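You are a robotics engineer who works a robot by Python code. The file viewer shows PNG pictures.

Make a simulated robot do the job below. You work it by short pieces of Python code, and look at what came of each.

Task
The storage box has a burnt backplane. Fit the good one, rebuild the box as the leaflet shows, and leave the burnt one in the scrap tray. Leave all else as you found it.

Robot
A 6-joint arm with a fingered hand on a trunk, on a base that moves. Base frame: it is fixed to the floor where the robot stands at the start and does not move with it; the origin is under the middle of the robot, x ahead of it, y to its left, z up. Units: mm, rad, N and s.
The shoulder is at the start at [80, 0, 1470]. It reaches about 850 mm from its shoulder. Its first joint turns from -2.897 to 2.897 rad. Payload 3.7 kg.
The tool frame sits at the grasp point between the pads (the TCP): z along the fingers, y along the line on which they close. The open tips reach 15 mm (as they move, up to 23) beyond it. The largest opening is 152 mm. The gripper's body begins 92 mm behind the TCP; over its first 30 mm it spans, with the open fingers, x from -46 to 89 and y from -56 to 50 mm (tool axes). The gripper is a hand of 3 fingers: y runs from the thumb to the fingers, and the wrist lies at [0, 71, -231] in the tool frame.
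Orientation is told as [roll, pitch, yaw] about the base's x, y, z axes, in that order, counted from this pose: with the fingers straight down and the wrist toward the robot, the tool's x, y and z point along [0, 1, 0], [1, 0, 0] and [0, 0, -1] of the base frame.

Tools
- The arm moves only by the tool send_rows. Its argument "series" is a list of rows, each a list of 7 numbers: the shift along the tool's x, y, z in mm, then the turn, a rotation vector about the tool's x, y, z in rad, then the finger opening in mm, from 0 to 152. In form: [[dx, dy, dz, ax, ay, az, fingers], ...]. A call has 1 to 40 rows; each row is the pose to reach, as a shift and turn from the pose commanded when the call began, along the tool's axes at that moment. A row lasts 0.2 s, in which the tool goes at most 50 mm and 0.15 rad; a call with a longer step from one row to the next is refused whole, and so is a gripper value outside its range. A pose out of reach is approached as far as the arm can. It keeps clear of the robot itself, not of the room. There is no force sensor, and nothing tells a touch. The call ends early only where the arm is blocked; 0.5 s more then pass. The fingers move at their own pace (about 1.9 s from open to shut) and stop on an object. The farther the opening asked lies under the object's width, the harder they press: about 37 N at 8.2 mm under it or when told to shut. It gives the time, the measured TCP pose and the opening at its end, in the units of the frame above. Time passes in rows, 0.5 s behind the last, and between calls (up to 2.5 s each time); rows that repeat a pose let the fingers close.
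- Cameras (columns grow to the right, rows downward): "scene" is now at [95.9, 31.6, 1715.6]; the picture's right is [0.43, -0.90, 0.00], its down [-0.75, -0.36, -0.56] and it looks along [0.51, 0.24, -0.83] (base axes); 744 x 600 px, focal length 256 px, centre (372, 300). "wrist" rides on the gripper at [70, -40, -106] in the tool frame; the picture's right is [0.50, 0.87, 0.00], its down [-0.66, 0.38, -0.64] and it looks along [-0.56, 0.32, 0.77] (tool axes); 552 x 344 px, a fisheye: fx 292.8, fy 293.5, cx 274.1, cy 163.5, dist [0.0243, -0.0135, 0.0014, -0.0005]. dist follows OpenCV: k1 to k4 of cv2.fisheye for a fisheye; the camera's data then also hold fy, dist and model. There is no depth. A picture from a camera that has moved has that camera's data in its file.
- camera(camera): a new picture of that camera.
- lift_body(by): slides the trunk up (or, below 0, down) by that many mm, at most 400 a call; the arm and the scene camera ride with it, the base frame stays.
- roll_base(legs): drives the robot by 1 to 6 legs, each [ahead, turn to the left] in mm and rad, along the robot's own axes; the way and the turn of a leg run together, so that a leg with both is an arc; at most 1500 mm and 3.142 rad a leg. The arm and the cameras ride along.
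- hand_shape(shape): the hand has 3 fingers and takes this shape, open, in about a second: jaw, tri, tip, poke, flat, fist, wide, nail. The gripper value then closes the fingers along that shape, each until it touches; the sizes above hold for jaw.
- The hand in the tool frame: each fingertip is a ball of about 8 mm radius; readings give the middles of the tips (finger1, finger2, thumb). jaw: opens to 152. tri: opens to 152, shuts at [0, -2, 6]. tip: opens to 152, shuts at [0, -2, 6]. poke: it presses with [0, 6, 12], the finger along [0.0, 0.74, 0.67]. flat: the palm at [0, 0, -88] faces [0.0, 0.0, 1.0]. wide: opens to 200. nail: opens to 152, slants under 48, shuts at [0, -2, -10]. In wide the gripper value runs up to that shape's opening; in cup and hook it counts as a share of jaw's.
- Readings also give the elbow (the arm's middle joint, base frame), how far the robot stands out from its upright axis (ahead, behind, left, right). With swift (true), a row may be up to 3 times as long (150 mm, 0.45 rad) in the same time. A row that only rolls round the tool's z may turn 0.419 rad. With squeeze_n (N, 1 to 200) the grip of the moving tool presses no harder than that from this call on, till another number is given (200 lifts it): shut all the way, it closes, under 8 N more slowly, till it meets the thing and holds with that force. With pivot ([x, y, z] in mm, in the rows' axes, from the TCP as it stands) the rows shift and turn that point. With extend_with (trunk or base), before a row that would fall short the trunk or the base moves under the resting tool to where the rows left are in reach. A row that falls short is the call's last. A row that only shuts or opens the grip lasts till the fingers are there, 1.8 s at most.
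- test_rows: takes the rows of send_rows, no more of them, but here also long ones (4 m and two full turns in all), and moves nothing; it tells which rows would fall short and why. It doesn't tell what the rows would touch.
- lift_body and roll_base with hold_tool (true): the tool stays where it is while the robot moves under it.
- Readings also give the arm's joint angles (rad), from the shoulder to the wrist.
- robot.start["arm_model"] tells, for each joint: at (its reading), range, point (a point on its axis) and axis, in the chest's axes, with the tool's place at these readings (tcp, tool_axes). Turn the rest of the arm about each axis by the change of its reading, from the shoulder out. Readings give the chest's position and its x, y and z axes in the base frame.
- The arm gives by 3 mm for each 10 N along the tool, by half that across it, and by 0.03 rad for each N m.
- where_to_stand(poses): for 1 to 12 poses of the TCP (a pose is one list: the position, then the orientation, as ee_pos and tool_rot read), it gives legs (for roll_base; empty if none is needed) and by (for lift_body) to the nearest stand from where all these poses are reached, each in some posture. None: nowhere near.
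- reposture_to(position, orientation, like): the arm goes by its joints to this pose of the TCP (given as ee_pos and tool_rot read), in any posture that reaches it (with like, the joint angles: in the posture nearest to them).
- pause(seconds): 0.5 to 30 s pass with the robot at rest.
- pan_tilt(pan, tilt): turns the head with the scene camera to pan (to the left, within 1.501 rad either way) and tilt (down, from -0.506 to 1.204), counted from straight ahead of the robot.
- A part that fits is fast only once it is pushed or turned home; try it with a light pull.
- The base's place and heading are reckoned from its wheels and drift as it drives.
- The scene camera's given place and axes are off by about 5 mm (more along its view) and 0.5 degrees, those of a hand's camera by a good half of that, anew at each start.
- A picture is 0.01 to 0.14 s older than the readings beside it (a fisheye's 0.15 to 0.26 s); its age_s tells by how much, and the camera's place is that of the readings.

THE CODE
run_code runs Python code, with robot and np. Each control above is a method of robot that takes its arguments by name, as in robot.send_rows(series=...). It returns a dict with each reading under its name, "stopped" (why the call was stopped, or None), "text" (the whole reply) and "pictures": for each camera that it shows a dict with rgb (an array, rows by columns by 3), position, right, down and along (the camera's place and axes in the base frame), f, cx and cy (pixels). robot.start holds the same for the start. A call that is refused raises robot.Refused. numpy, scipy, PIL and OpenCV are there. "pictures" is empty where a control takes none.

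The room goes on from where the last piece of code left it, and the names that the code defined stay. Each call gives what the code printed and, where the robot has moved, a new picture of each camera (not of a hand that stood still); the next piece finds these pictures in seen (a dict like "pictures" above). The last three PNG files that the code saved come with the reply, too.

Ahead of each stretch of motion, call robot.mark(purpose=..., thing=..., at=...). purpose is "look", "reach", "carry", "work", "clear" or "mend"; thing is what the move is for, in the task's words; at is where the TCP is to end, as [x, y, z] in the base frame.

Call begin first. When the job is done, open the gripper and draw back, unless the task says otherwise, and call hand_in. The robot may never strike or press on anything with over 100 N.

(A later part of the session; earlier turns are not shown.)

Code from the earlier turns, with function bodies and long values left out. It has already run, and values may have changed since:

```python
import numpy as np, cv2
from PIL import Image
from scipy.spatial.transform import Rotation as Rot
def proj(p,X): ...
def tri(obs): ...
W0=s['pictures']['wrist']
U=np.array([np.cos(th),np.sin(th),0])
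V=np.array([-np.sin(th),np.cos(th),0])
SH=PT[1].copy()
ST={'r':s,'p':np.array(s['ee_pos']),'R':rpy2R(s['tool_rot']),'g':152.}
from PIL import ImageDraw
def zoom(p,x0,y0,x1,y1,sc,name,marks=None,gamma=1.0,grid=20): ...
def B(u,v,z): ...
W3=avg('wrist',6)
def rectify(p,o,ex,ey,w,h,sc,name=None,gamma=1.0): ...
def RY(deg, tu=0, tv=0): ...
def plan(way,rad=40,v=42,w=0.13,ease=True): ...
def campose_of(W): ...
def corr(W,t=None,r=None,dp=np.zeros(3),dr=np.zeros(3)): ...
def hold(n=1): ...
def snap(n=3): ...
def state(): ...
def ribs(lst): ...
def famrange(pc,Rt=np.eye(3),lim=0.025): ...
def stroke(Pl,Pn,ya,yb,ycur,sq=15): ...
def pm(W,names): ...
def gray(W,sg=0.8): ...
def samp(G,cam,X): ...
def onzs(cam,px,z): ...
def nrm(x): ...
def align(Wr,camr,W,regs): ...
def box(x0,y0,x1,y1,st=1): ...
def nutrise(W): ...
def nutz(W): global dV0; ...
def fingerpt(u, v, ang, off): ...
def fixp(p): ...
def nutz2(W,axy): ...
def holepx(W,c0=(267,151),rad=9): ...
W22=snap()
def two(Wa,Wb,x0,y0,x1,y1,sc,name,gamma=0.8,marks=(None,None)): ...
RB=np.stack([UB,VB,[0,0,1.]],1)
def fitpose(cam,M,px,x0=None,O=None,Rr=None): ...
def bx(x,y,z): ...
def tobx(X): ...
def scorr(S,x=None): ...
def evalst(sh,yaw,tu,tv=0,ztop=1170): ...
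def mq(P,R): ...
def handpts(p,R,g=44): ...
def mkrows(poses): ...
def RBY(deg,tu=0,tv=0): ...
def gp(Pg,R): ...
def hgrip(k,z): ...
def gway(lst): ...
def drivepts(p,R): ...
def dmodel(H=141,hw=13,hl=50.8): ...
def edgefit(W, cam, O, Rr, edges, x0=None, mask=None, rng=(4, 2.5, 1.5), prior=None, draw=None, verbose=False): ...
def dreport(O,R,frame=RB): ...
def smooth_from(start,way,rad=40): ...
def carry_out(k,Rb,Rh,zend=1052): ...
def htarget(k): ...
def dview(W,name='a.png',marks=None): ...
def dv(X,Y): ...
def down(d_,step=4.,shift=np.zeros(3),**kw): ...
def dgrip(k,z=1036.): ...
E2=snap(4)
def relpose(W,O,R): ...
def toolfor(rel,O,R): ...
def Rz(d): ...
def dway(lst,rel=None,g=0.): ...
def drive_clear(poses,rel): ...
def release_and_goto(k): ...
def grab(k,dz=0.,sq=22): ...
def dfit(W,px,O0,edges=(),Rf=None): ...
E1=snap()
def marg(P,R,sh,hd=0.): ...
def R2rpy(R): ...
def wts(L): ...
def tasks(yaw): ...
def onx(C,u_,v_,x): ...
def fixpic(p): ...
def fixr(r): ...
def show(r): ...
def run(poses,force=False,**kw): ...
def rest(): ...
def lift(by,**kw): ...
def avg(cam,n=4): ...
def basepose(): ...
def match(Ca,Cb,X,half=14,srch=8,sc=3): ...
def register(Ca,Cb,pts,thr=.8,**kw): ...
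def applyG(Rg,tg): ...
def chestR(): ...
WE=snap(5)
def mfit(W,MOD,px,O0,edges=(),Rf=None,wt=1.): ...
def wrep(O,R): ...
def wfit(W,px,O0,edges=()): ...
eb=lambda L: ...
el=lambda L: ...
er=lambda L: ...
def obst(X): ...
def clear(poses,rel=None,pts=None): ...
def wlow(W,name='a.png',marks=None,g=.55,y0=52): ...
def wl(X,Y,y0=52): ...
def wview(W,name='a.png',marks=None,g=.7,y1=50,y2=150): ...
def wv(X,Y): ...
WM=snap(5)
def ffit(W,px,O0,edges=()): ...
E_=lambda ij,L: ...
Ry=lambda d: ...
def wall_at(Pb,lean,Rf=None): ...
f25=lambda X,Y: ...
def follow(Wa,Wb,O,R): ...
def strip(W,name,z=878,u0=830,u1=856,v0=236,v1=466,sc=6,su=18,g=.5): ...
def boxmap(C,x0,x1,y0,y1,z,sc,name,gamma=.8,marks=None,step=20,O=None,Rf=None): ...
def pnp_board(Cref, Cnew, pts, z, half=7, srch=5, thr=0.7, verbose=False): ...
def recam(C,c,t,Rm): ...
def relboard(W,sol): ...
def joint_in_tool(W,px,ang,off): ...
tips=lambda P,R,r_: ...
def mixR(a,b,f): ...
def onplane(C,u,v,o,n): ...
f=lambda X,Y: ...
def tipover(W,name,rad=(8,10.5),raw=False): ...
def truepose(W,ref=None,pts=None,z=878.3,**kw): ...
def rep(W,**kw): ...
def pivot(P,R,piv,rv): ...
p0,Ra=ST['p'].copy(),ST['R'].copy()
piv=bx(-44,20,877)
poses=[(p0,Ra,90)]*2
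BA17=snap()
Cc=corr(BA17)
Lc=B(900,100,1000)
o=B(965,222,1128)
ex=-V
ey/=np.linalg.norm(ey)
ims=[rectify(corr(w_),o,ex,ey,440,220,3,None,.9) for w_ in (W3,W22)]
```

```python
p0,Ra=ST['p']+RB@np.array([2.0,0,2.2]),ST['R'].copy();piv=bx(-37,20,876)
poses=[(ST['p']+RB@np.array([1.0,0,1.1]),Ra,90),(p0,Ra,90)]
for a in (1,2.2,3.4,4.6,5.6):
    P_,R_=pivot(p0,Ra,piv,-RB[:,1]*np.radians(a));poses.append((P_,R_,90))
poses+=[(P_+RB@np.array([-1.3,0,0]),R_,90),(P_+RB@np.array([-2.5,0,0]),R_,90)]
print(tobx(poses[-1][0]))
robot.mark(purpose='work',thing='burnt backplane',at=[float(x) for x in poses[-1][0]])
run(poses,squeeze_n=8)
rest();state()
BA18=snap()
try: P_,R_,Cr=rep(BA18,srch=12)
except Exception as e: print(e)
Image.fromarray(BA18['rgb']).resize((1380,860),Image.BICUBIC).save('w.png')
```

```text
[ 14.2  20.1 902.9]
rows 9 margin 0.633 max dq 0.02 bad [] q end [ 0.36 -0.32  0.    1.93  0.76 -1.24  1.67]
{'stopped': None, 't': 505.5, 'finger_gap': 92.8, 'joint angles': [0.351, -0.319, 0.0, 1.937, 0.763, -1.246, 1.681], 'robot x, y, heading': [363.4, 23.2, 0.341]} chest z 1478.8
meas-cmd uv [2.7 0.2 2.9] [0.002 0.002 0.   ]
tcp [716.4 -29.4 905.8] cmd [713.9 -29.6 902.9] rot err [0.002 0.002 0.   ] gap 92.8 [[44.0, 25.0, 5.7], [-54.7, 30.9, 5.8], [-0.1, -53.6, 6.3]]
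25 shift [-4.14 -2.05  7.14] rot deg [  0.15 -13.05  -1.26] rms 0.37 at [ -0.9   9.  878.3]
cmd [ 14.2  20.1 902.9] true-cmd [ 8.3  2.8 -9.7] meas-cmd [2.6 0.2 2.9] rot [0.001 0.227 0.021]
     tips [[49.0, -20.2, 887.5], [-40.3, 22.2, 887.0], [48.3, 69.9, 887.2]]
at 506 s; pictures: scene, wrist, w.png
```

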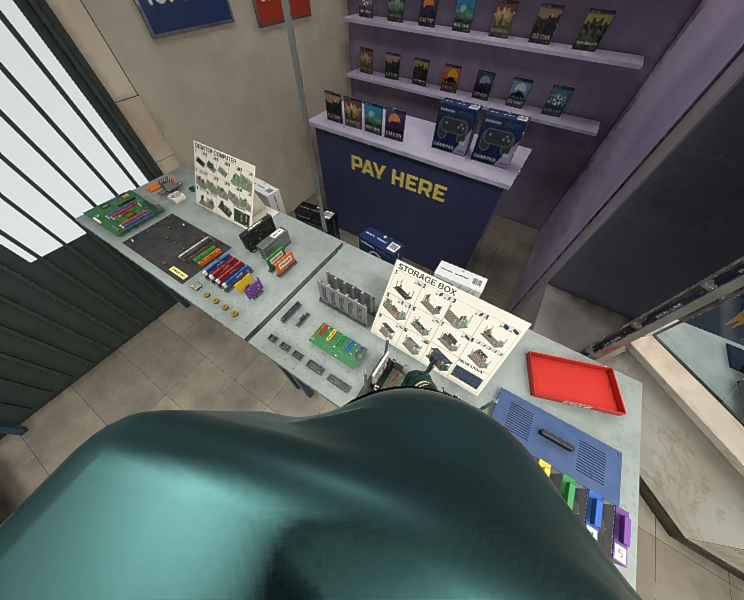

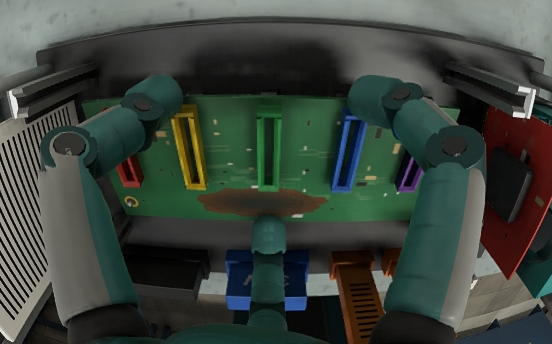

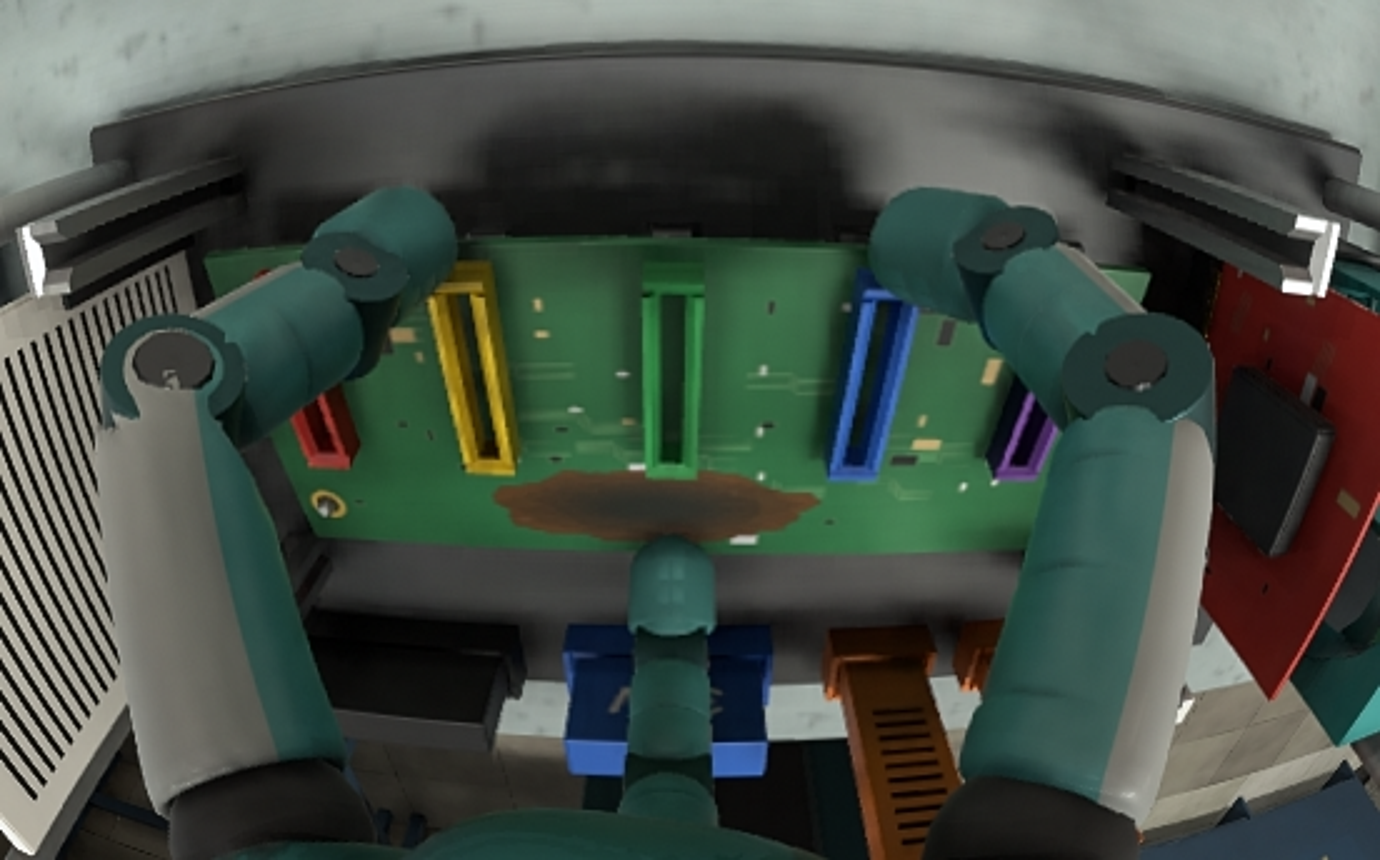

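```python
p0,Ra=ST['p'].copy(),ST['R'].copy();off=RB@np.array([2.6,0,2.9])
pinL=bx(-28.5,111.5,877);ez=np.array([0,0,1.]);poses=[]
Pt=p0+off
for f_ in (.5,1):
    P_,R_=pivot(Pt,Ra,pinL,-ez*np.radians(1.5*f_));P_,R_=pivot(P_,R_,bx(-33,20,876.7),RB[:,1]*np.radians(2.4*f_));poses.append((P_-off*(1-.2*f_),R_,90))
A1,A2=bx(-32,106,876.7),bx(7.5,-70.8,884);ax=(A1-A2)/np.linalg.norm(A1-A2)
for a in (2.5,5.5,8.5,10.3):
    P2,R2=pivot(P_,R_,A1,ax*np.radians(a));poses.append((P2-off*(.8-.03*a),R2,90))
print(tobx(P2),np.degrees(RB.T@Rot.from_matrix(R2@RBY(240).T).as_rotvec()).round(1))
Rl=Rz(-3)@RBY(240);Pl=np.r_[(P2+RB@np.array([-1,-8,0]))[:2],905.]
poses+=[(P2+[0,0,1.5],R2,100),(P2+[0,0,4],R2,112),(P2+[0,0,6],mixR(R2,Rl,.3),124),((P2+[0,0,7]+Pl)/2,mixR(R2,Rl,.7),136),(Pl,Rl,136),(Pl,Rl,136)]
print([tobx(p_[0]).tolist() for p_ in poses])
robot.mark(purpose='mend',thing='burnt backplane',at=[float(x) for x in Pl])
run(poses)
rest();state()
BA19=snap()
try: P_,R_,Cr=rep(BA19,srch=12)
except Exception as e: print(e)
Image.fromarray(BA19['rgb']).resize((1380,860),Image.BICUBIC).save('w.png')
```

```text
[ 19.2  19.5 898.5] [-2.6 -1.  -1.7]
[[13.9, 19.5, 902.1], [13.5, 18.9, 901.4], [14.7, 19.1, 900.4], [16.0, 19.3, 899.2], [17.3, 19.5, 897.9], [18.0, 19.5, 897.1], [19.2, 19.5, 900.0], [19.2, 19.5, 902.5], [19.2, 19.5, 904.5], [18.7, 15.5, 905.2], [18.2, 11.5, 905.0], [18.2, 11.5, 905.0]]
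rows 12 margin 0.568 max dq 0.06 bad [] q end [ 0.34 -0.17  0.    1.87  0.65 -1.44  1.94]
{'stopped': None, 't': 508.8, 'finger_gap': 135.3, 'joint angles': [0.333, -0.171, 0.0, 1.869, 0.656, -1.436, 1.932], 'robot x, y, heading': [363.5, 23.2, 0.341]} chest z 1478.8
meas-cmd uv [ 1.3 -0.4  0. ] [ 0.005 -0.004  0.006]
tcp [719.3 -38.5 905.1] cmd [717.9 -38.2 905. ] rot err [ 0.005 -0.004  0.006] gap 135.4 [[65.5, 37.5, 6.8], [-66.3, 38.3, 6.9], [-0.4, -76.0, 5.8]]
32 shift [-2.15 -2.35  4.37] rot deg [-2.84 -0.   -1.43] rms 0.31 at [  5.   14.4 878.3]
cmd [ 18.2  11.5 905. ] true-cmd [ 3.   1.8 -4.1] meas-cmd [ 1.4 -0.3  0.1] rot [ 0.055 -0.006  0.027]
     tips [[57.6, -52.4, 890.6], [-55.3, 15.6, 893.6], [60.6, 78.6, 898.8]]
at 509 s; pictures: scene, wrist, w.png
```

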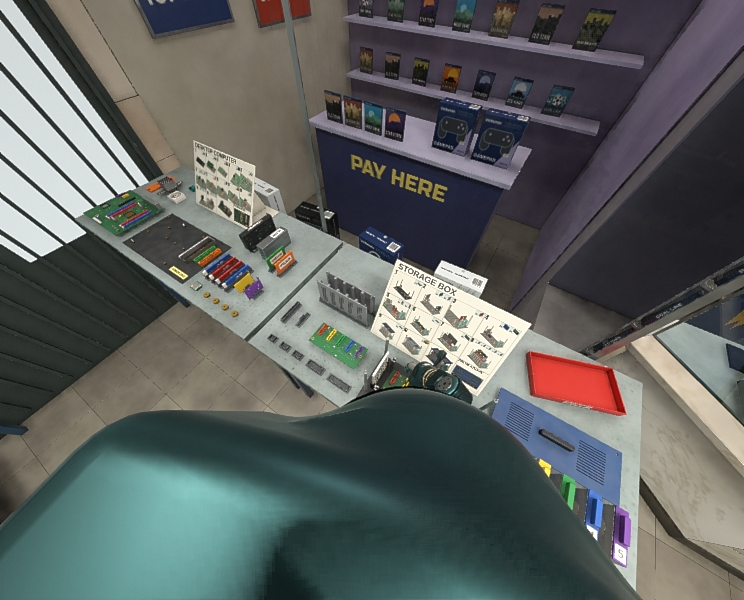

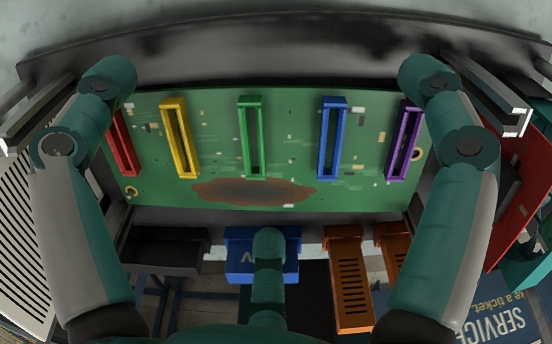

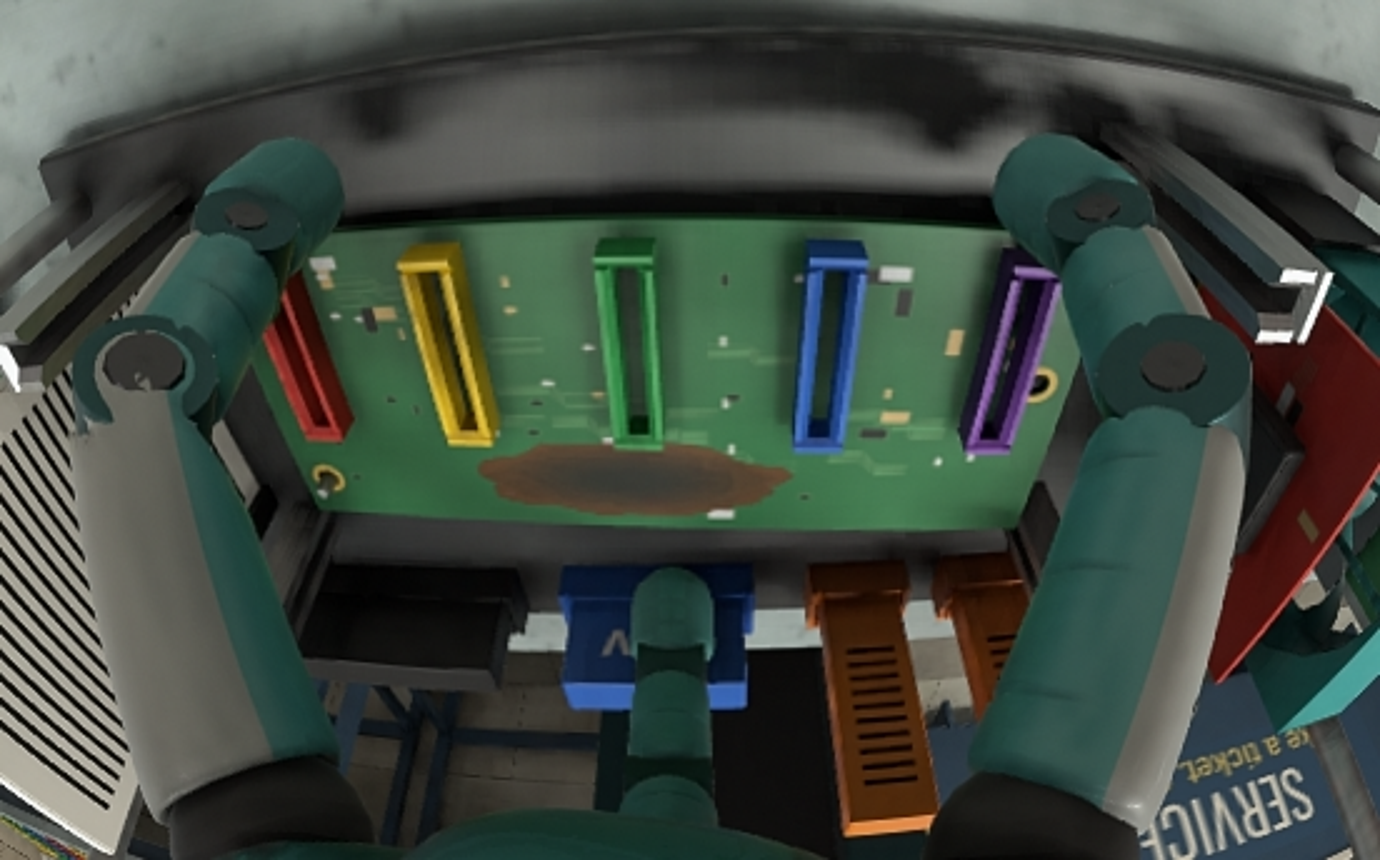

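```python
Rt=Rz(-2)@RBY(240,tv=-.4);PG=np.r_[(ST['p']+RB@np.array([-2.2,-4.8,0]))[:2],886.8]
print(tobx(PG),tips(PG,Rt,76))
p0=ST['p'].copy();Ra=ST['R'].copy()
poses=[(np.r_[(p0+(PG-p0)*f)[:2],z],mixR(Ra,Rt,f),136) for z,f in zip([903,899.5,895,890.5,887.7,886.8],[.5,.9,1,1,1,1])]
robot.mark(purpose='reach',thing='burnt backplane',at=[float(x) for x in PG])
run(poses)
rest();state()
BA20=snap();P_,R_,Cr=rep(BA20,srch=10)
p,R=campose_of(BA20);print('abs tips',[tobx(p+R@np.array(t_)).tolist() for t_ in BA20['tips']])
Image.fromarray(BA20['rgb']).resize((1380,860),Image.BICUBIC).save('w.png')
```

```text
[ 16.    6.7 886.8] [array([ 51.7, -60.4, 881. ]), array([-59.9,   9.4, 880.5]), array([ 56.3,  71.2, 880. ])]
rows 6 margin 0.563 max dq 0.02 bad [] q end [ 0.35 -0.17  0.    1.8   0.66 -1.41  1.87]
{'stopped': None, 't': 510.8, 'finger_gap': 135.4, 'joint angles': [0.347, -0.164, 0.0, 1.796, 0.661, -1.405, 1.871], 'robot x, y, heading': [363.4, 23.2, 0.341]} chest z 1478.8
meas-cmd uv [ 1.   2.  -0.3] [ 0.006  0.004 -0.   ]
tcp [716.5 -40.8 886.5] cmd [715.6 -43.  886.8] rot err [0.006 0.002 0.004] gap 135.4 [[65.8, 38.2, 7.3], [-66.3, 38.3, 6.9], [-0.4, -76.0, 5.8]]
17 shift [-2.42 -1.47  4.  ] rot deg [-2.81 -0.04 -1.32] rms 0.22 at [  7.8  29.2 878.3]
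cmd [ 16.    6.7 886.8] true-cmd [ 3.   3.1 -4.7] meas-cmd [ 0.9  2.1 -0.3] rot [0.055 0.001 0.023]
     tips [[56.1, -56.2, 871.6], [-57.6, 11.0, 875.4], [57.4, 75.6, 879.4]]
abs tips [[51.7, -59.0, 879.8], [-60.4, 11.0, 880.2], [56.1, 73.0, 881.2]]
at 511 s; pictures: scene, wrist, w.png
```

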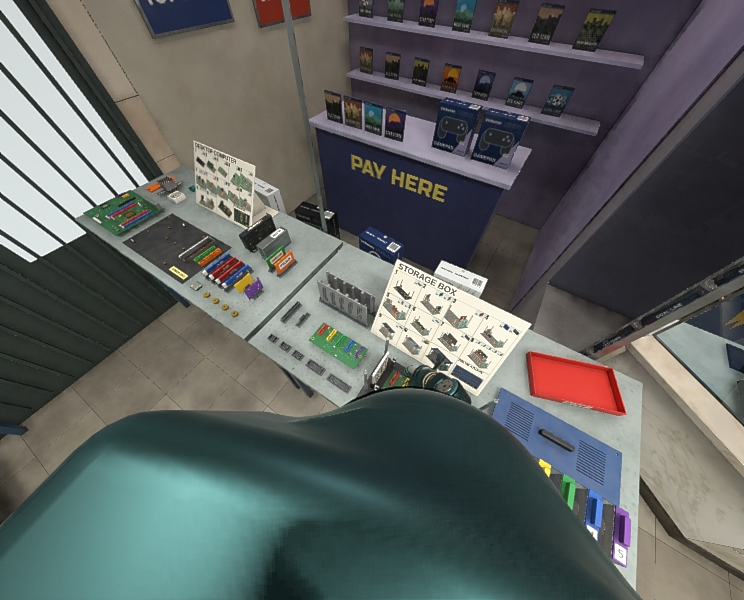

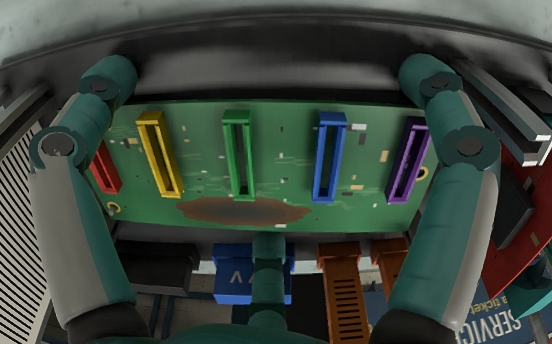

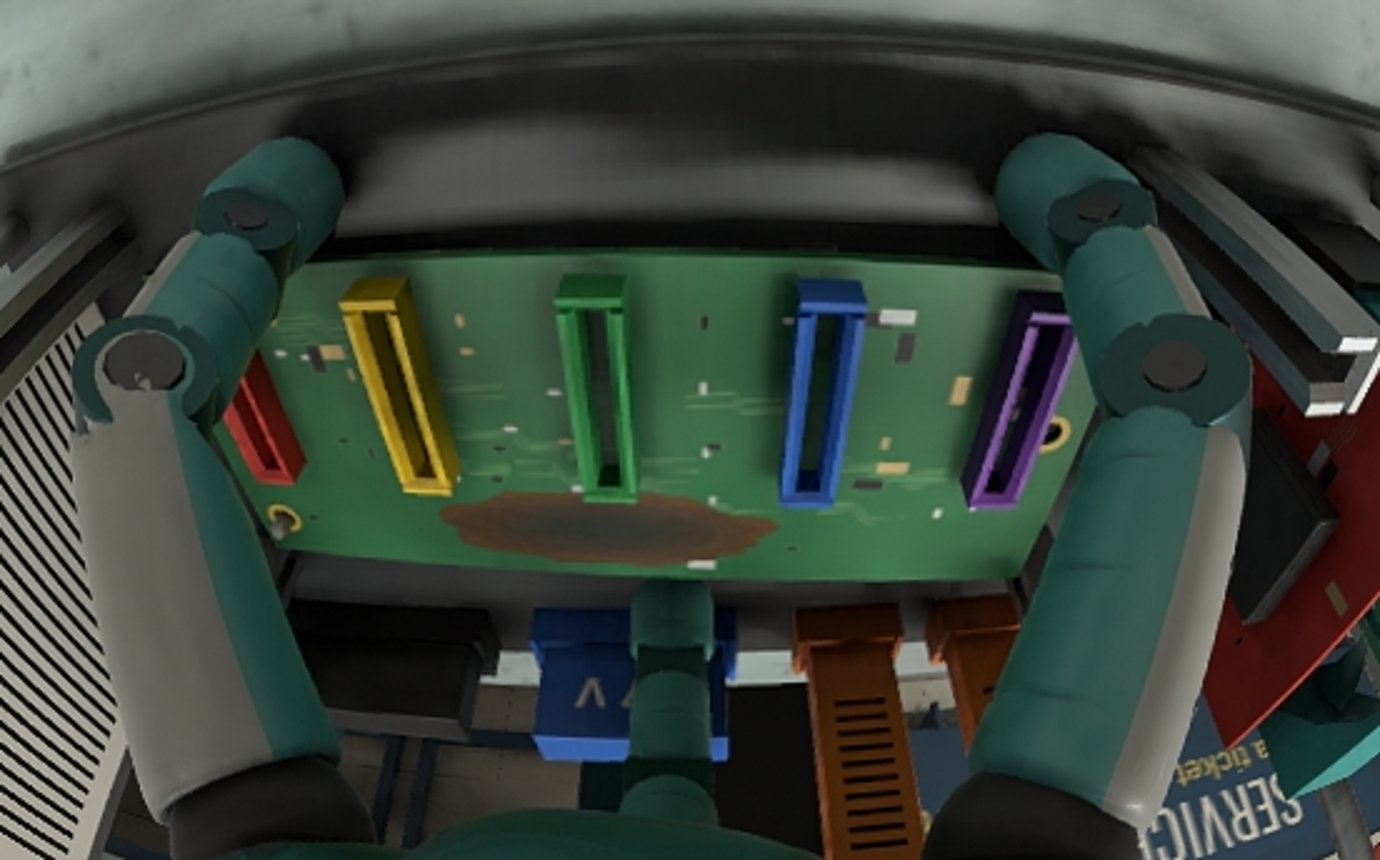

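```python
P1=ST['p']+RB@np.array([0,0,.1]);R1=Rz(-2)@RBY(240,tv=-.75)
run([(P1,R1,136),(P1,R1,112),(P1,R1,112),(P1,R1,112)],squeeze_n=7)
rest();state()
BA21=snap();P_,R_,Cr=rep(BA21,srch=10)
p,R=campose_of(BA21);print('abs tips',[tobx(p+R@np.array(t_)).tolist() for t_ in BA21['tips']])
Image.fromarray(BA21['rgb']).resize((1380,860),Image.BICUBIC).save('w.png')
```

```text
rows 4 margin 0.603 max dq 0.01 bad [] q end [ 0.35 -0.17  0.    1.8   0.65 -1.4   1.87]
{'stopped': None, 't': 512.5, 'finger_gap': 118.5, 'joint angles': [0.342, -0.168, 0.0, 1.805, 0.653, -1.403, 1.876], 'robot x, y, heading': [363.4, 23.2, 0.341]} chest z 1478.8
meas-cmd uv [-0.1 -0.1  1. ] [0.005 0.    0.001]
tcp [715.6 -43.1 887.8] cmd [715.6 -43.  886.9] rot err [0.005 0.    0.001] gap 116.3 [[55.1, 32.1, 6.9], [-58.3, 33.9, 6.9], [0.0, -63.9, 6.4]]
17 shift [-1.85 -2.42  4.24] rot deg [-3.19 -0.02 -1.63] rms 0.24 at [  2.3  18.8 878.3]
cmd [ 16.    6.7 886.9] true-cmd [ 3.7  2.7 -4.1] meas-cmd [-0.  -0.1  0.9] rot [ 0.059 -0.002  0.029]
     tips [[51.1, -45.8, 873.3], [-47.7, 9.9, 875.8], [52.0, 64.8, 879.0]]
abs tips [[47.4, -49.7, 881.2], [-49.8, 8.8, 880.5], [51.5, 60.9, 880.7]]
at 513 s; pictures: scene, wrist, w.png
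```

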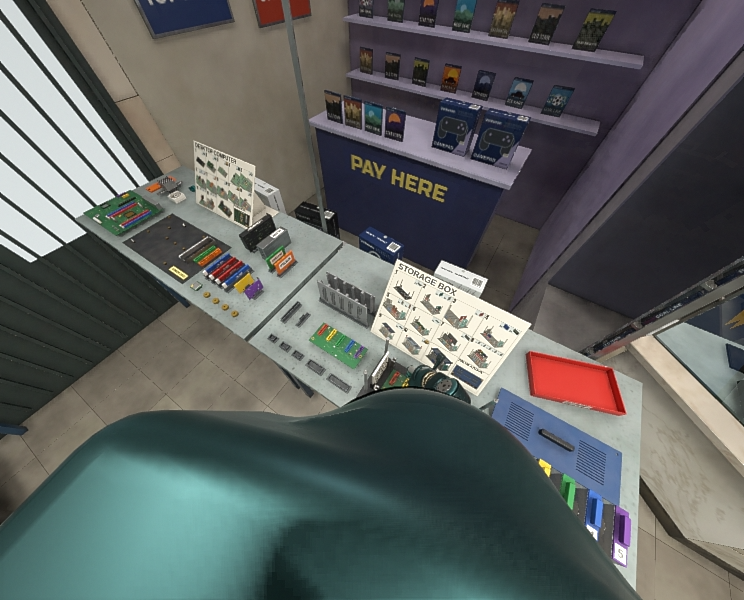

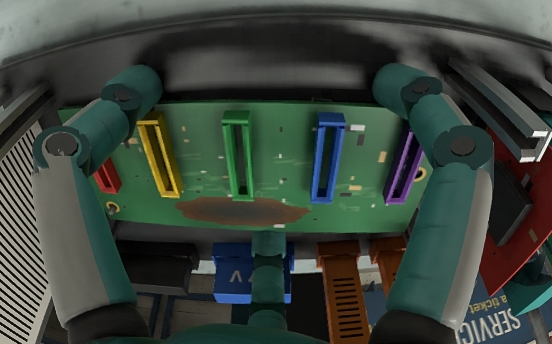

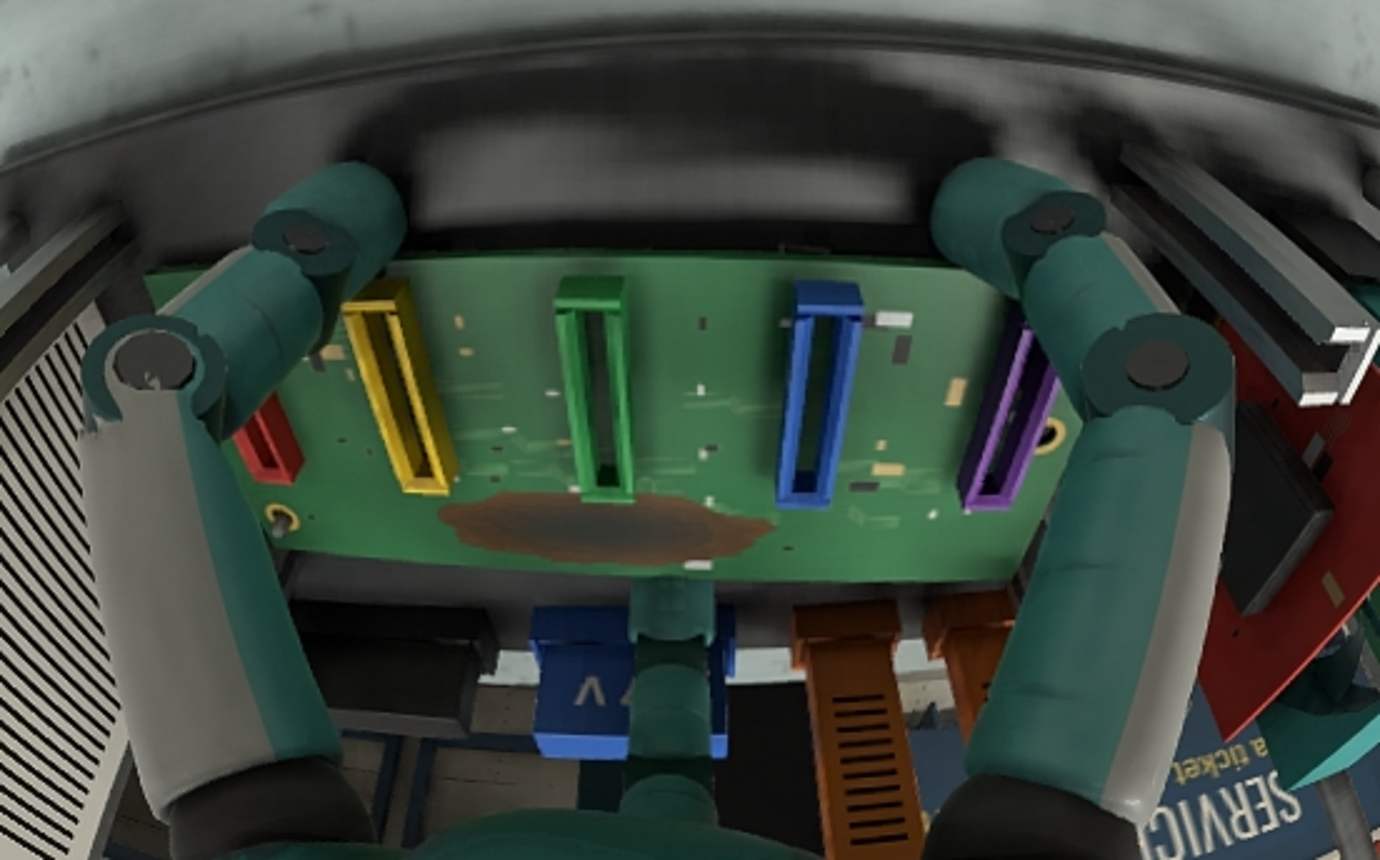

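```python
p0,Ra=ST['p'].copy(),ST['R'].copy()
poses=[(p0+[0,0,z],Ra,112) for z in (2,5,9)]+[(p0+RB@np.array([1,1,13.5]),Rz(.7)@Ra,112),(p0+RB@np.array([2,1.5,18]),Rz(1.4)@Ra,112)]
robot.mark(purpose='carry',thing='burnt backplane',at=[float(x) for x in poses[-1][0]])
run(poses)
rest();state()
BA22=snap()
def inhand(W,W0,**kw):
    # pose of the held board in W, as if the hand had stayed where it was in W0
    w=dict(W)
    for k_ in ('position','right','down','along'): w[k_]=W0[k_]
    w['cmd']=W0['cmd'];w['read']=W0['read'];return rep(w,**kw)
inhand(BA22,BA21,srch=10)
Image.fromarray(BA22['rgb']).resize((1380,860),Image.BICUBIC).save('w.png')
```

```text
rows 5 margin 0.538 max dq 0.02 bad [] q end [ 0.34 -0.16  0.    1.86  0.65 -1.47  1.9 ]
{'stopped': None, 't': 514.5, 'finger_gap': 115.9, 'joint angles': [0.335, -0.162, 0.0, 1.862, 0.651, -1.464, 1.897], 'robot x, y, heading': [363.4, 23.2, 0.341]} chest z 1478.8
meas-cmd uv [ 2.   0.8 -0.5] [ 0.003 -0.002  0.007]
tcp [718.9 -41.  904.3] cmd [717.6 -41.5 904.9] rot err [ 0.003 -0.002  0.007] gap 115.6 [[52.8, 30.9, 7.6], [-58.3, 33.9, 6.9], [0.0, -63.9, 6.4]]
17 shift [-1.91 -2.43  4.12] rot deg [-3.52  0.16 -1.59] rms 0.24 at [  2.3  18.8 878.3]
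cmd [ 16.    6.7 886.9] true-cmd [ 3.7  2.6 -4. ] meas-cmd [-0.  -0.1  0.9] rot [ 0.065 -0.006  0.028]
     tips [[49.7, -43.5, 872.6], [-47.6, 10.0, 875.7], [52.1, 64.7, 879.5]]
at 515 s; pictures: scene, wrist, w.png
```

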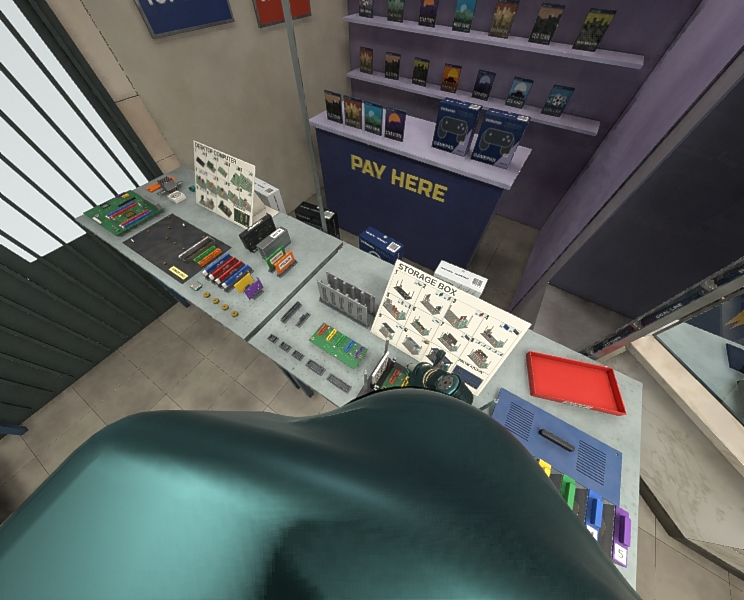

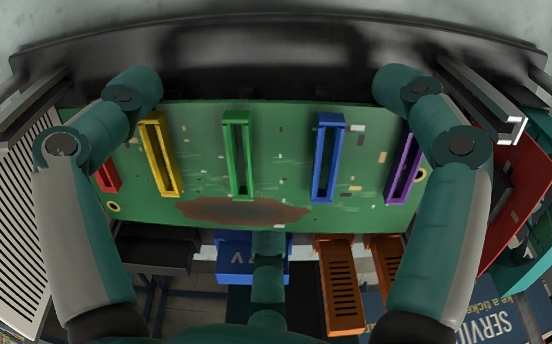

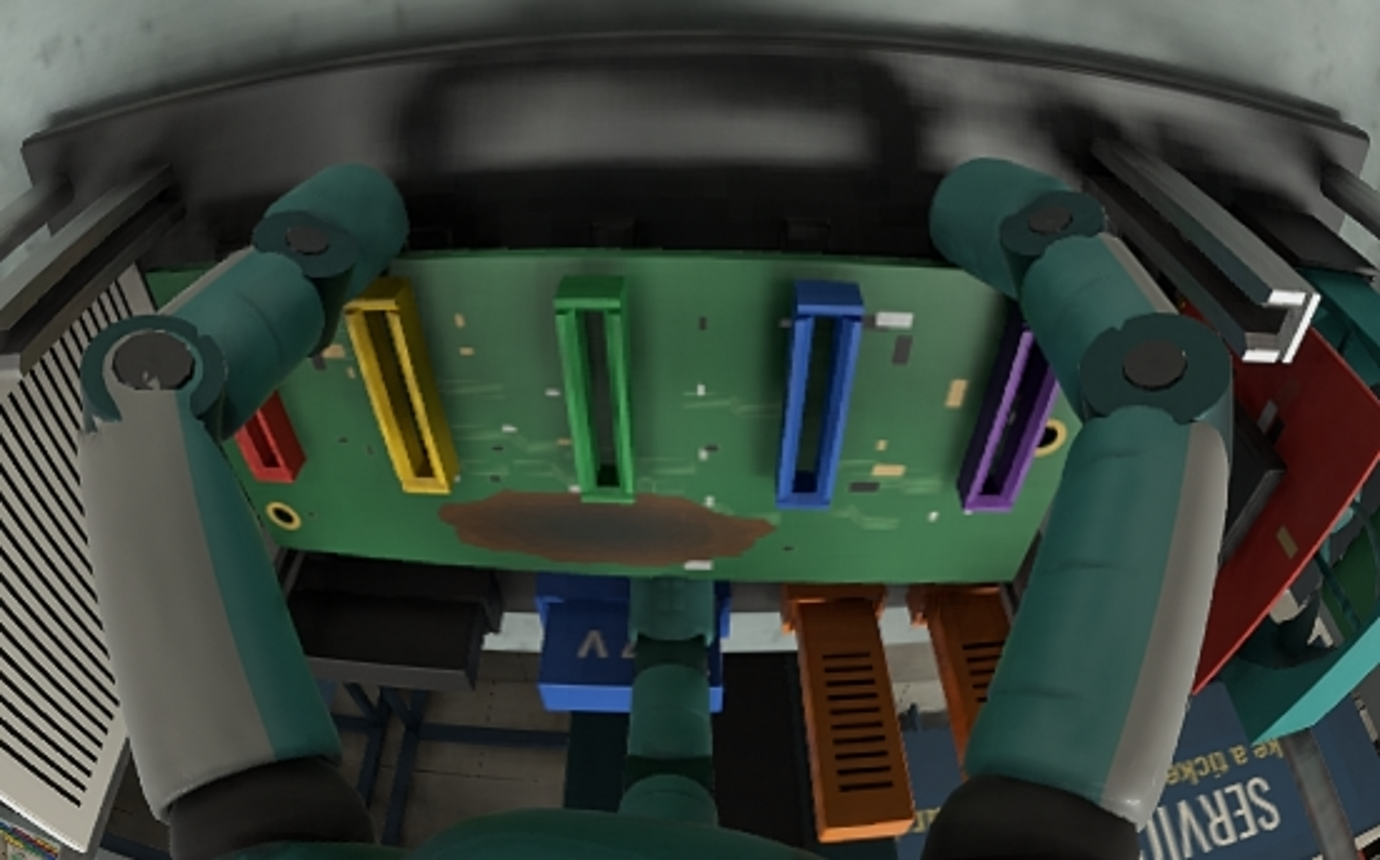

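```python
Pb,Rb,_=inhand(BA22,BA21,srch=10)
BC=bx(1.75,22.2,878.3)
RELB=(Rb.T@(BC-Pb),Rb.T@RB)   # board centre and axes in the tool frame
print(RELB[0].round(1),np.degrees(Rot.from_matrix(RB.T@RBY(240)@RELB[1]).as_rotvec()).round(1))
TC=B(1026,-455,877.5)
for sh in [(500,-260),(500,-300),(500,-340),(510,-380),(510,-420)]:
    for zs_ in (1330,1280,1240):
        out=[]
        for yaw in (256,260):
            R_=RY(yaw);e=Rz(yaw-240)@U
            out.append([round(marg(TC+e*19+[0,0,dz],R_,B(sh[0],sh[1],zs_),-30),2) for dz in (0,40,80)])
        print(sh,zs_,np.array(out).tolist())
print(ST['r']['chest position'],SH)
```

```text
17 shift [-1.91 -2.43  4.12] rot deg [-3.52  0.16 -1.59] rms 0.24 at [  2.3  18.8 878.3]
cmd [ 16.    6.7 886.9] true-cmd [ 3.7  2.6 -4. ] meas-cmd [-0.  -0.1  0.9] rot [ 0.065 -0.006  0.028]
     tips [[49.7, -43.5, 872.6], [-47.6, 10.0, 875.7], [52.1, 64.7, 879.5]]
[-21.9  -1.7   5.2] [-3.   0.3  0.4]
(500, -260) 1330 [[-1.0, -1.0, 0.29], [-1.0, -1.0, -1.0]]
(500, -260) 1280 [[-1.0, 0.25, 0.14], [-1.0, 0.26, 0.12]]
(500, -260) 1240 [[0.25, 0.14, 0.06], [0.26, 0.12, 0.04]]
(500, -300) 1330 [[-1.0, 0.33, 0.21], [-1.0, 0.33, 0.19]]
(500, -300) 1280 [[0.29, 0.18, 0.09], [0.28, 0.16, 0.07]]
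(500, -300) 1240 [[0.18, 0.09, 0.02], [0.16, 0.07, -0.01]]
(500, -340) 1330 [[0.43, 0.29, 0.18], [0.43, 0.27, 0.16]]
(500, -340) 1280 [[0.26, 0.16, 0.08], [0.24, 0.14, 0.05]]
(500, -340) 1240 [[0.16, 0.08, 0.01], [0.14, 0.05, -0.02]]
(510, -380) 1330 [[0.36, 0.25, 0.15], [0.33, 0.22, 0.12]]
(510, -380) 1280 [[0.22, 0.13, 0.05], [0.19, 0.1, 0.02]]
(510, -380) 1240 [[0.13, 0.05, -0.02], [0.1, 0.02, -0.04]]
(510, -420) 1330 [[0.37, 0.27, 0.17], [0.34, 0.24, 0.14]]
(510, -420) 1280 [[0.24, 0.15, 0.07], [0.21, 0.12, 0.04]]
(510, -420) 1240 [[0.15, 0.07, 0.0], [0.12, 0.04, -0.02]]
[np.float64(367.924515531059), np.float64(24.31728861029365), np.float64(1478.8)] [80.   0.   0.1]
at 515 s; pictures: none, as the robot has not moved
```

```python
ims=[]
for w_ in (E1,E2,WE,WM):
    c_=np.array(w_['read']['chest position']);ax=np.array(w_['read']['chest axes'])
    im=Image.fromarray((255*(w_['rgb']/255.)**.6).astype(np.uint8)).resize((828,516),Image.BICUBIC);d=ImageDraw.Draw(im)
    for z in (950,1000,1050,1100,1150):
        for y in (-304,-200,-100,0,100,200,304):
            X=np.r_[(c_+ax[1]*y)[:2],z];q=proj(w_,X)[0]*1.5
            d.ellipse([q[0]-2,q[1]-2,q[0]+2,q[1]+2],fill=(255,0,255))
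            if y in(304,-304,0): d.text((q[0]+4,q[1]-5),f'{y},{z}',fill=(255,255,0))
    print(round(c_[2]));ims.append(np.array(im))
Image.fromarray(np.vstack([np.hstack(ims[:2]),np.hstack(ims[2:])])).save('a.png')
Image.fromarray(W0['rgb']).resize((1104,688)).save('b.png')
```

```text
1479
1480
1478
1478
at 515 s; pictures: a.png, b.png
```

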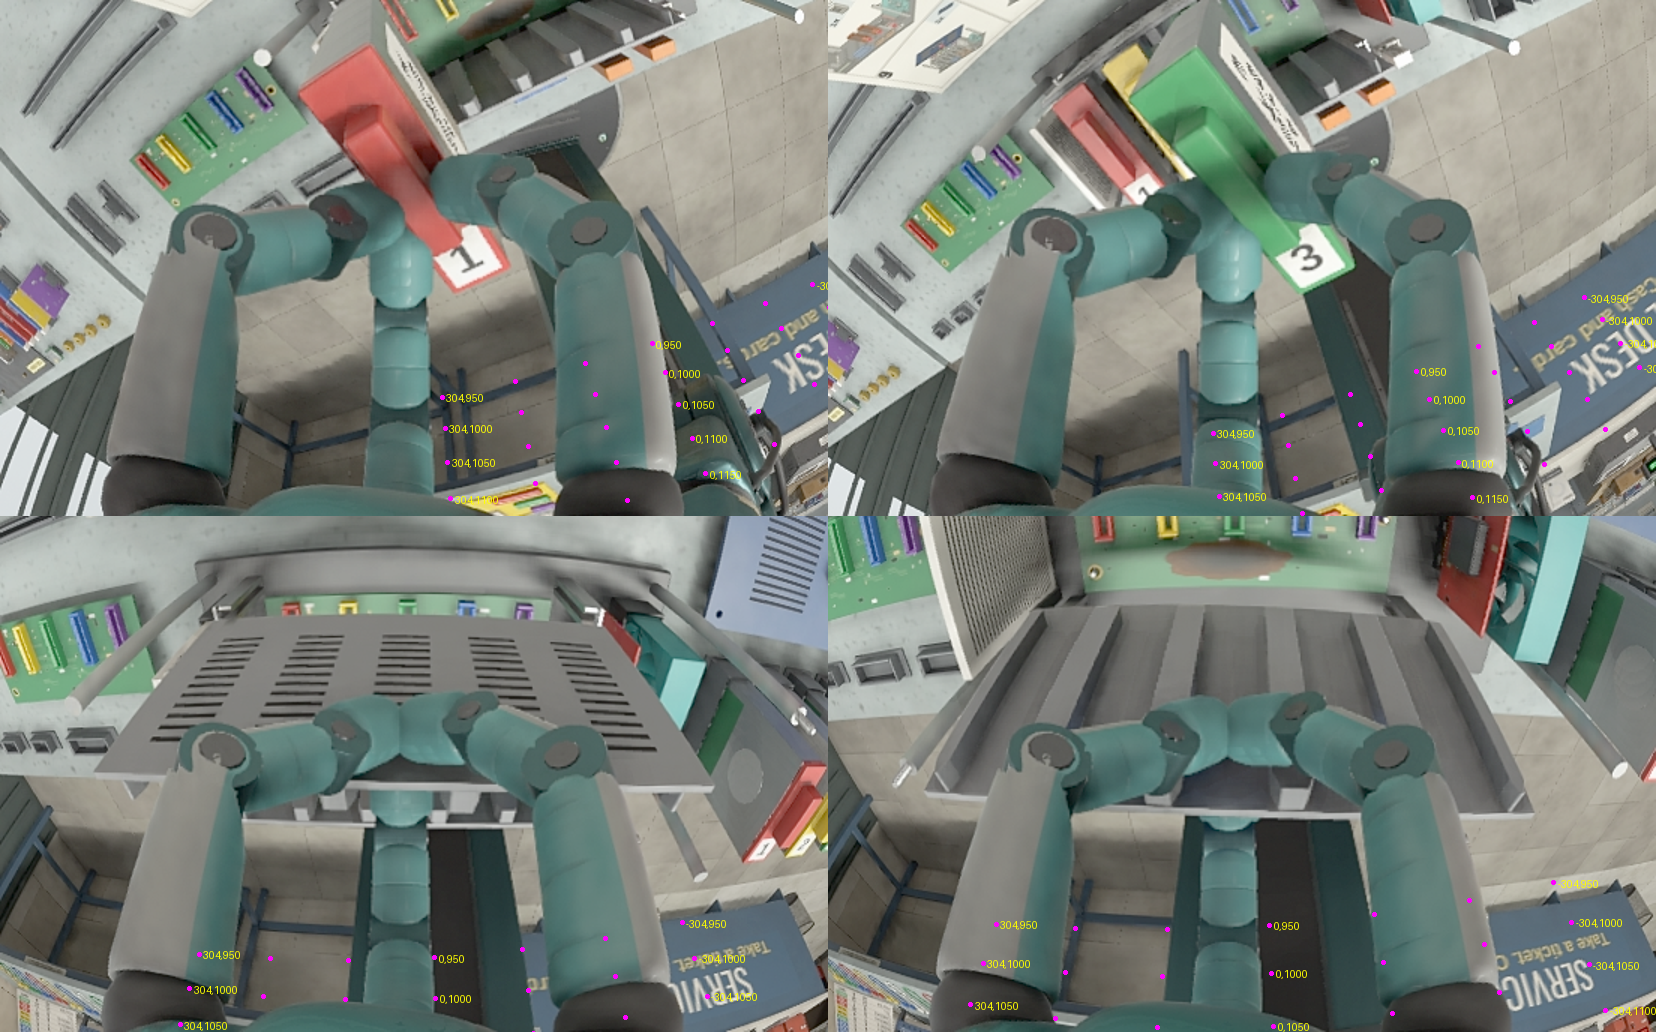

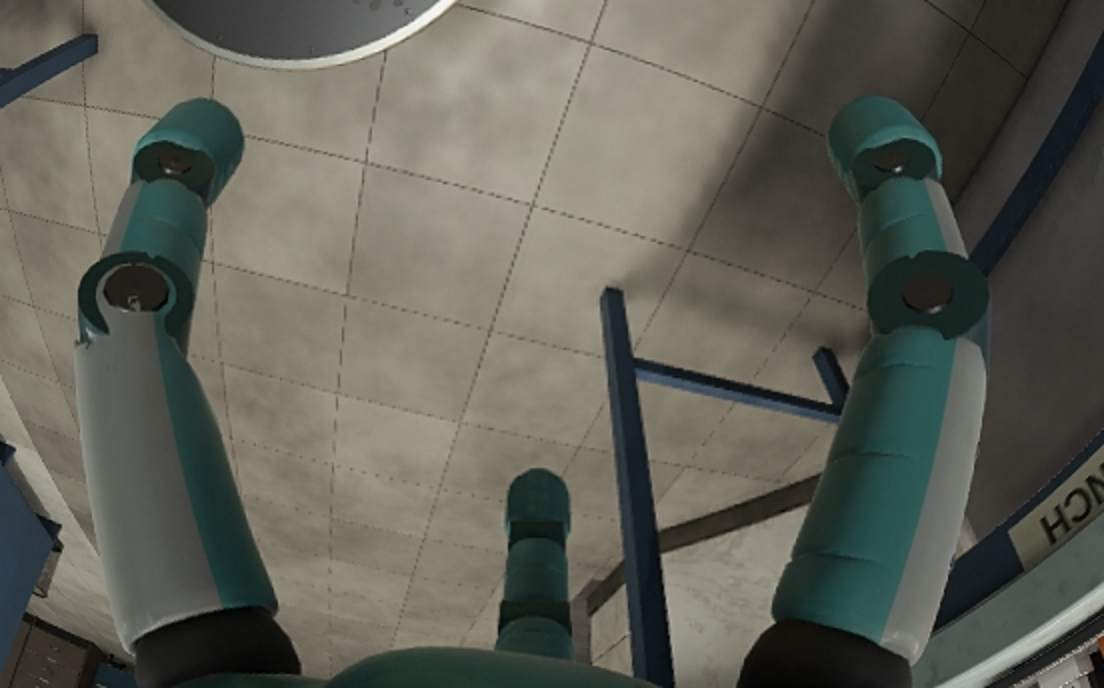

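```python
P1=ST['p']+RB@np.array([1.5,0,40])
robot.mark(purpose='carry',thing='burnt backplane',at=[float(x) for x in TC])
run(plan([(P1,ST['R'],112)],v=12))
rest();state()
BA23=snap();inhand(BA23,BA21,srch=10)
Image.fromarray(BA23['rgb']).resize((1380,860),Image.BICUBIC).save('w.png')
```

```text
rows 6 margin 0.416 max dq 0.03 bad [] q end [ 0.34 -0.15  0.    2.01  0.64 -1.59  1.99]
{'stopped': None, 't': 516.7, 'finger_gap': 115.3, 'joint angles': [0.335, -0.15, 0.0, 2.007, 0.648, -1.588, 1.99], 'robot x, y, heading': [363.4, 23.2, 0.341]} chest z 1478.8
meas-cmd uv [1.  0.3 0.1] [ 0.003 -0.002  0.005]
tcp [720.1 -41.2 944.9] cmd [719.1 -41.5 944.9] rot err [ 0.003 -0.002  0.005] gap 115.1 [[54.4, 31.7, 6.7], [-59.2, 34.1, 5.7], [0.0, -63.4, 5.6]]
15 shift [-1.62 -2.35  4.45] rot deg [-3.93  0.36 -1.66] rms 0.25 at [  5.5  22.4 878.3]
cmd [ 16.    6.7 886.9] true-cmd [ 3.6  2.5 -4.6] meas-cmd [-0.  -0.1  0.9] rot [ 0.072 -0.009  0.029]
     tips [[50.6, -45.1, 872.6], [-48.7, 10.0, 876.1], [51.7, 64.2, 880.2]]
at 517 s; pictures: scene, wrist, w.png
```

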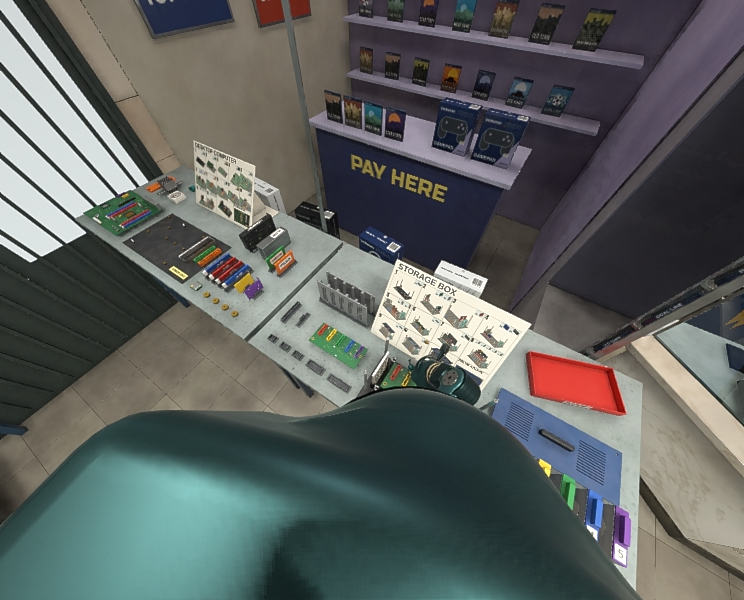

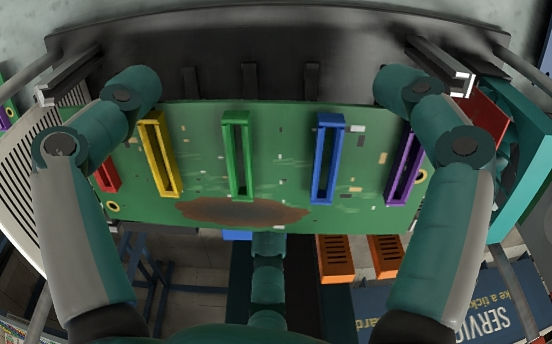

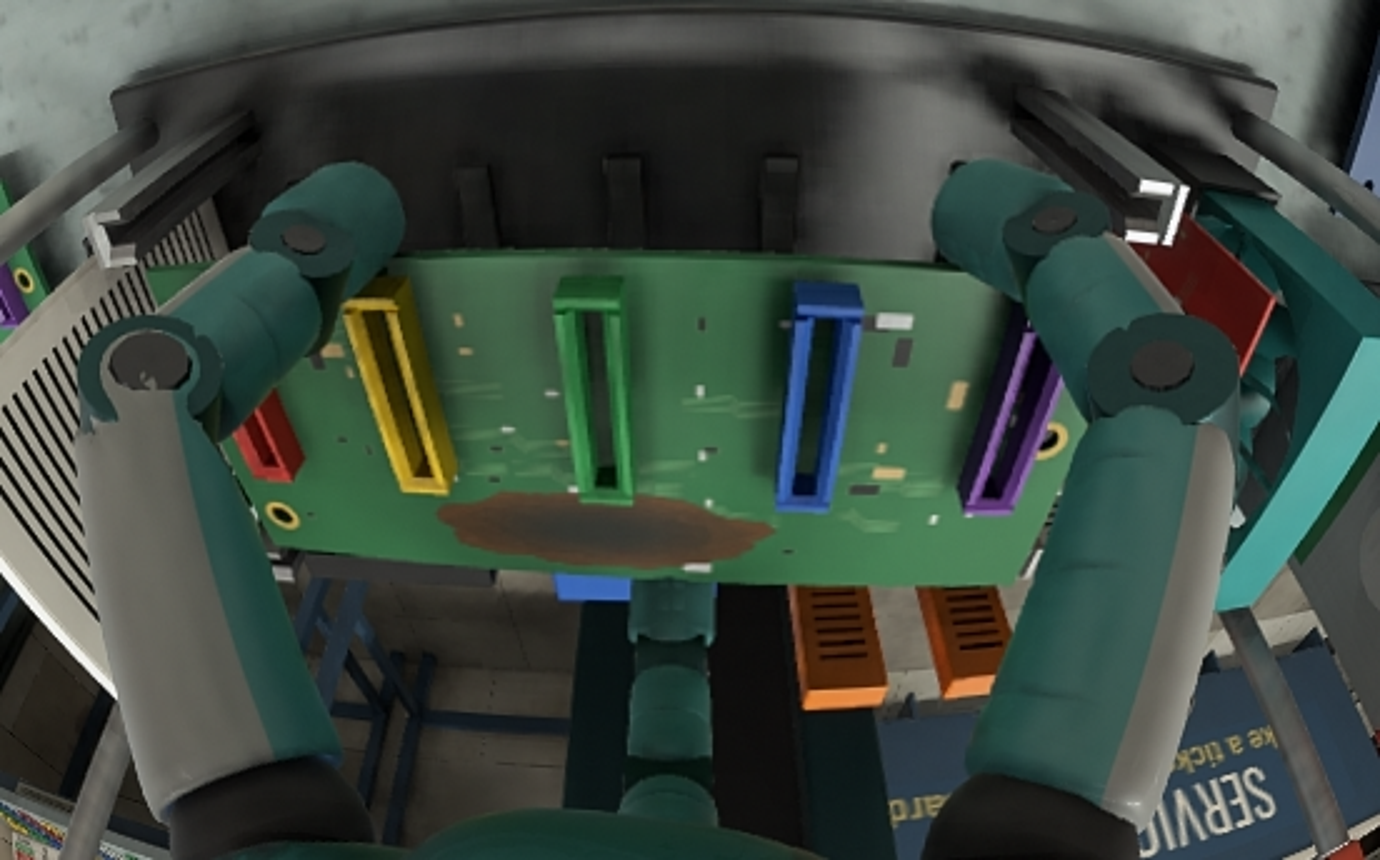

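```python
C23=corr(BA23);p,R=campose_of(BA23)
Pb,Rb,_=inhand(BA23,BA21,srch=10)
def b2w(x,y,z=878.3,P=None,R_=None):
    P=p if P is None else P;R_=R if R_ is None else R_
    return P+R_@Rb.T@(bx(x,y,z)-Pb)
cs=[b2w(45.9,122.2,876.7),b2w(-42.5,122.2,876.7),b2w(45.9,-77.8,876.7),b2w(-42.5,-77.8,876.7)]
print([tobx(c_).tolist() for c_ in cs],tobx(p),tobx(ST['p']))
boxmap(C23,10,90,90,170,925,9,'a.png',step=10,gamma=.7,marks=[tobx(cs[0])[:2]])
for W_ in (BA23,BA22,BA18):
    pass
X,e=tri([(corr(BA23),*f(103,266)),(corr(BA18),*f(35,297))]);print('post top corner',tobx(X),e)
zoom(BA23,10,30,130,150,8,'z.png',gamma=.7)
```

```text
15 shift [-1.62 -2.35  4.45] rot deg [-3.93  0.36 -1.66] rms 0.25 at [  5.5  22.4 878.3]
cmd [ 16.    6.7 886.9] true-cmd [ 3.6  2.5 -4.6] meas-cmd [-0.  -0.1  0.9] rot [ 0.072 -0.009  0.029]
     tips [[50.6, -45.1, 872.6], [-48.7, 10.0, 876.1], [51.7, 64.2, 880.2]]
[[44.8, 122.4, 931.9], [-43.6, 122.4, 932.2], [44.8, -77.2, 946.0], [-43.6, -77.1, 946.3]] [ 18.5  10.  945.5] [ 19.5   8.2 944.9]
post top corner [ 47.4 134.5 933.1] [0.7, 0.9]
at 517 s; pictures: a.png, z.png
```

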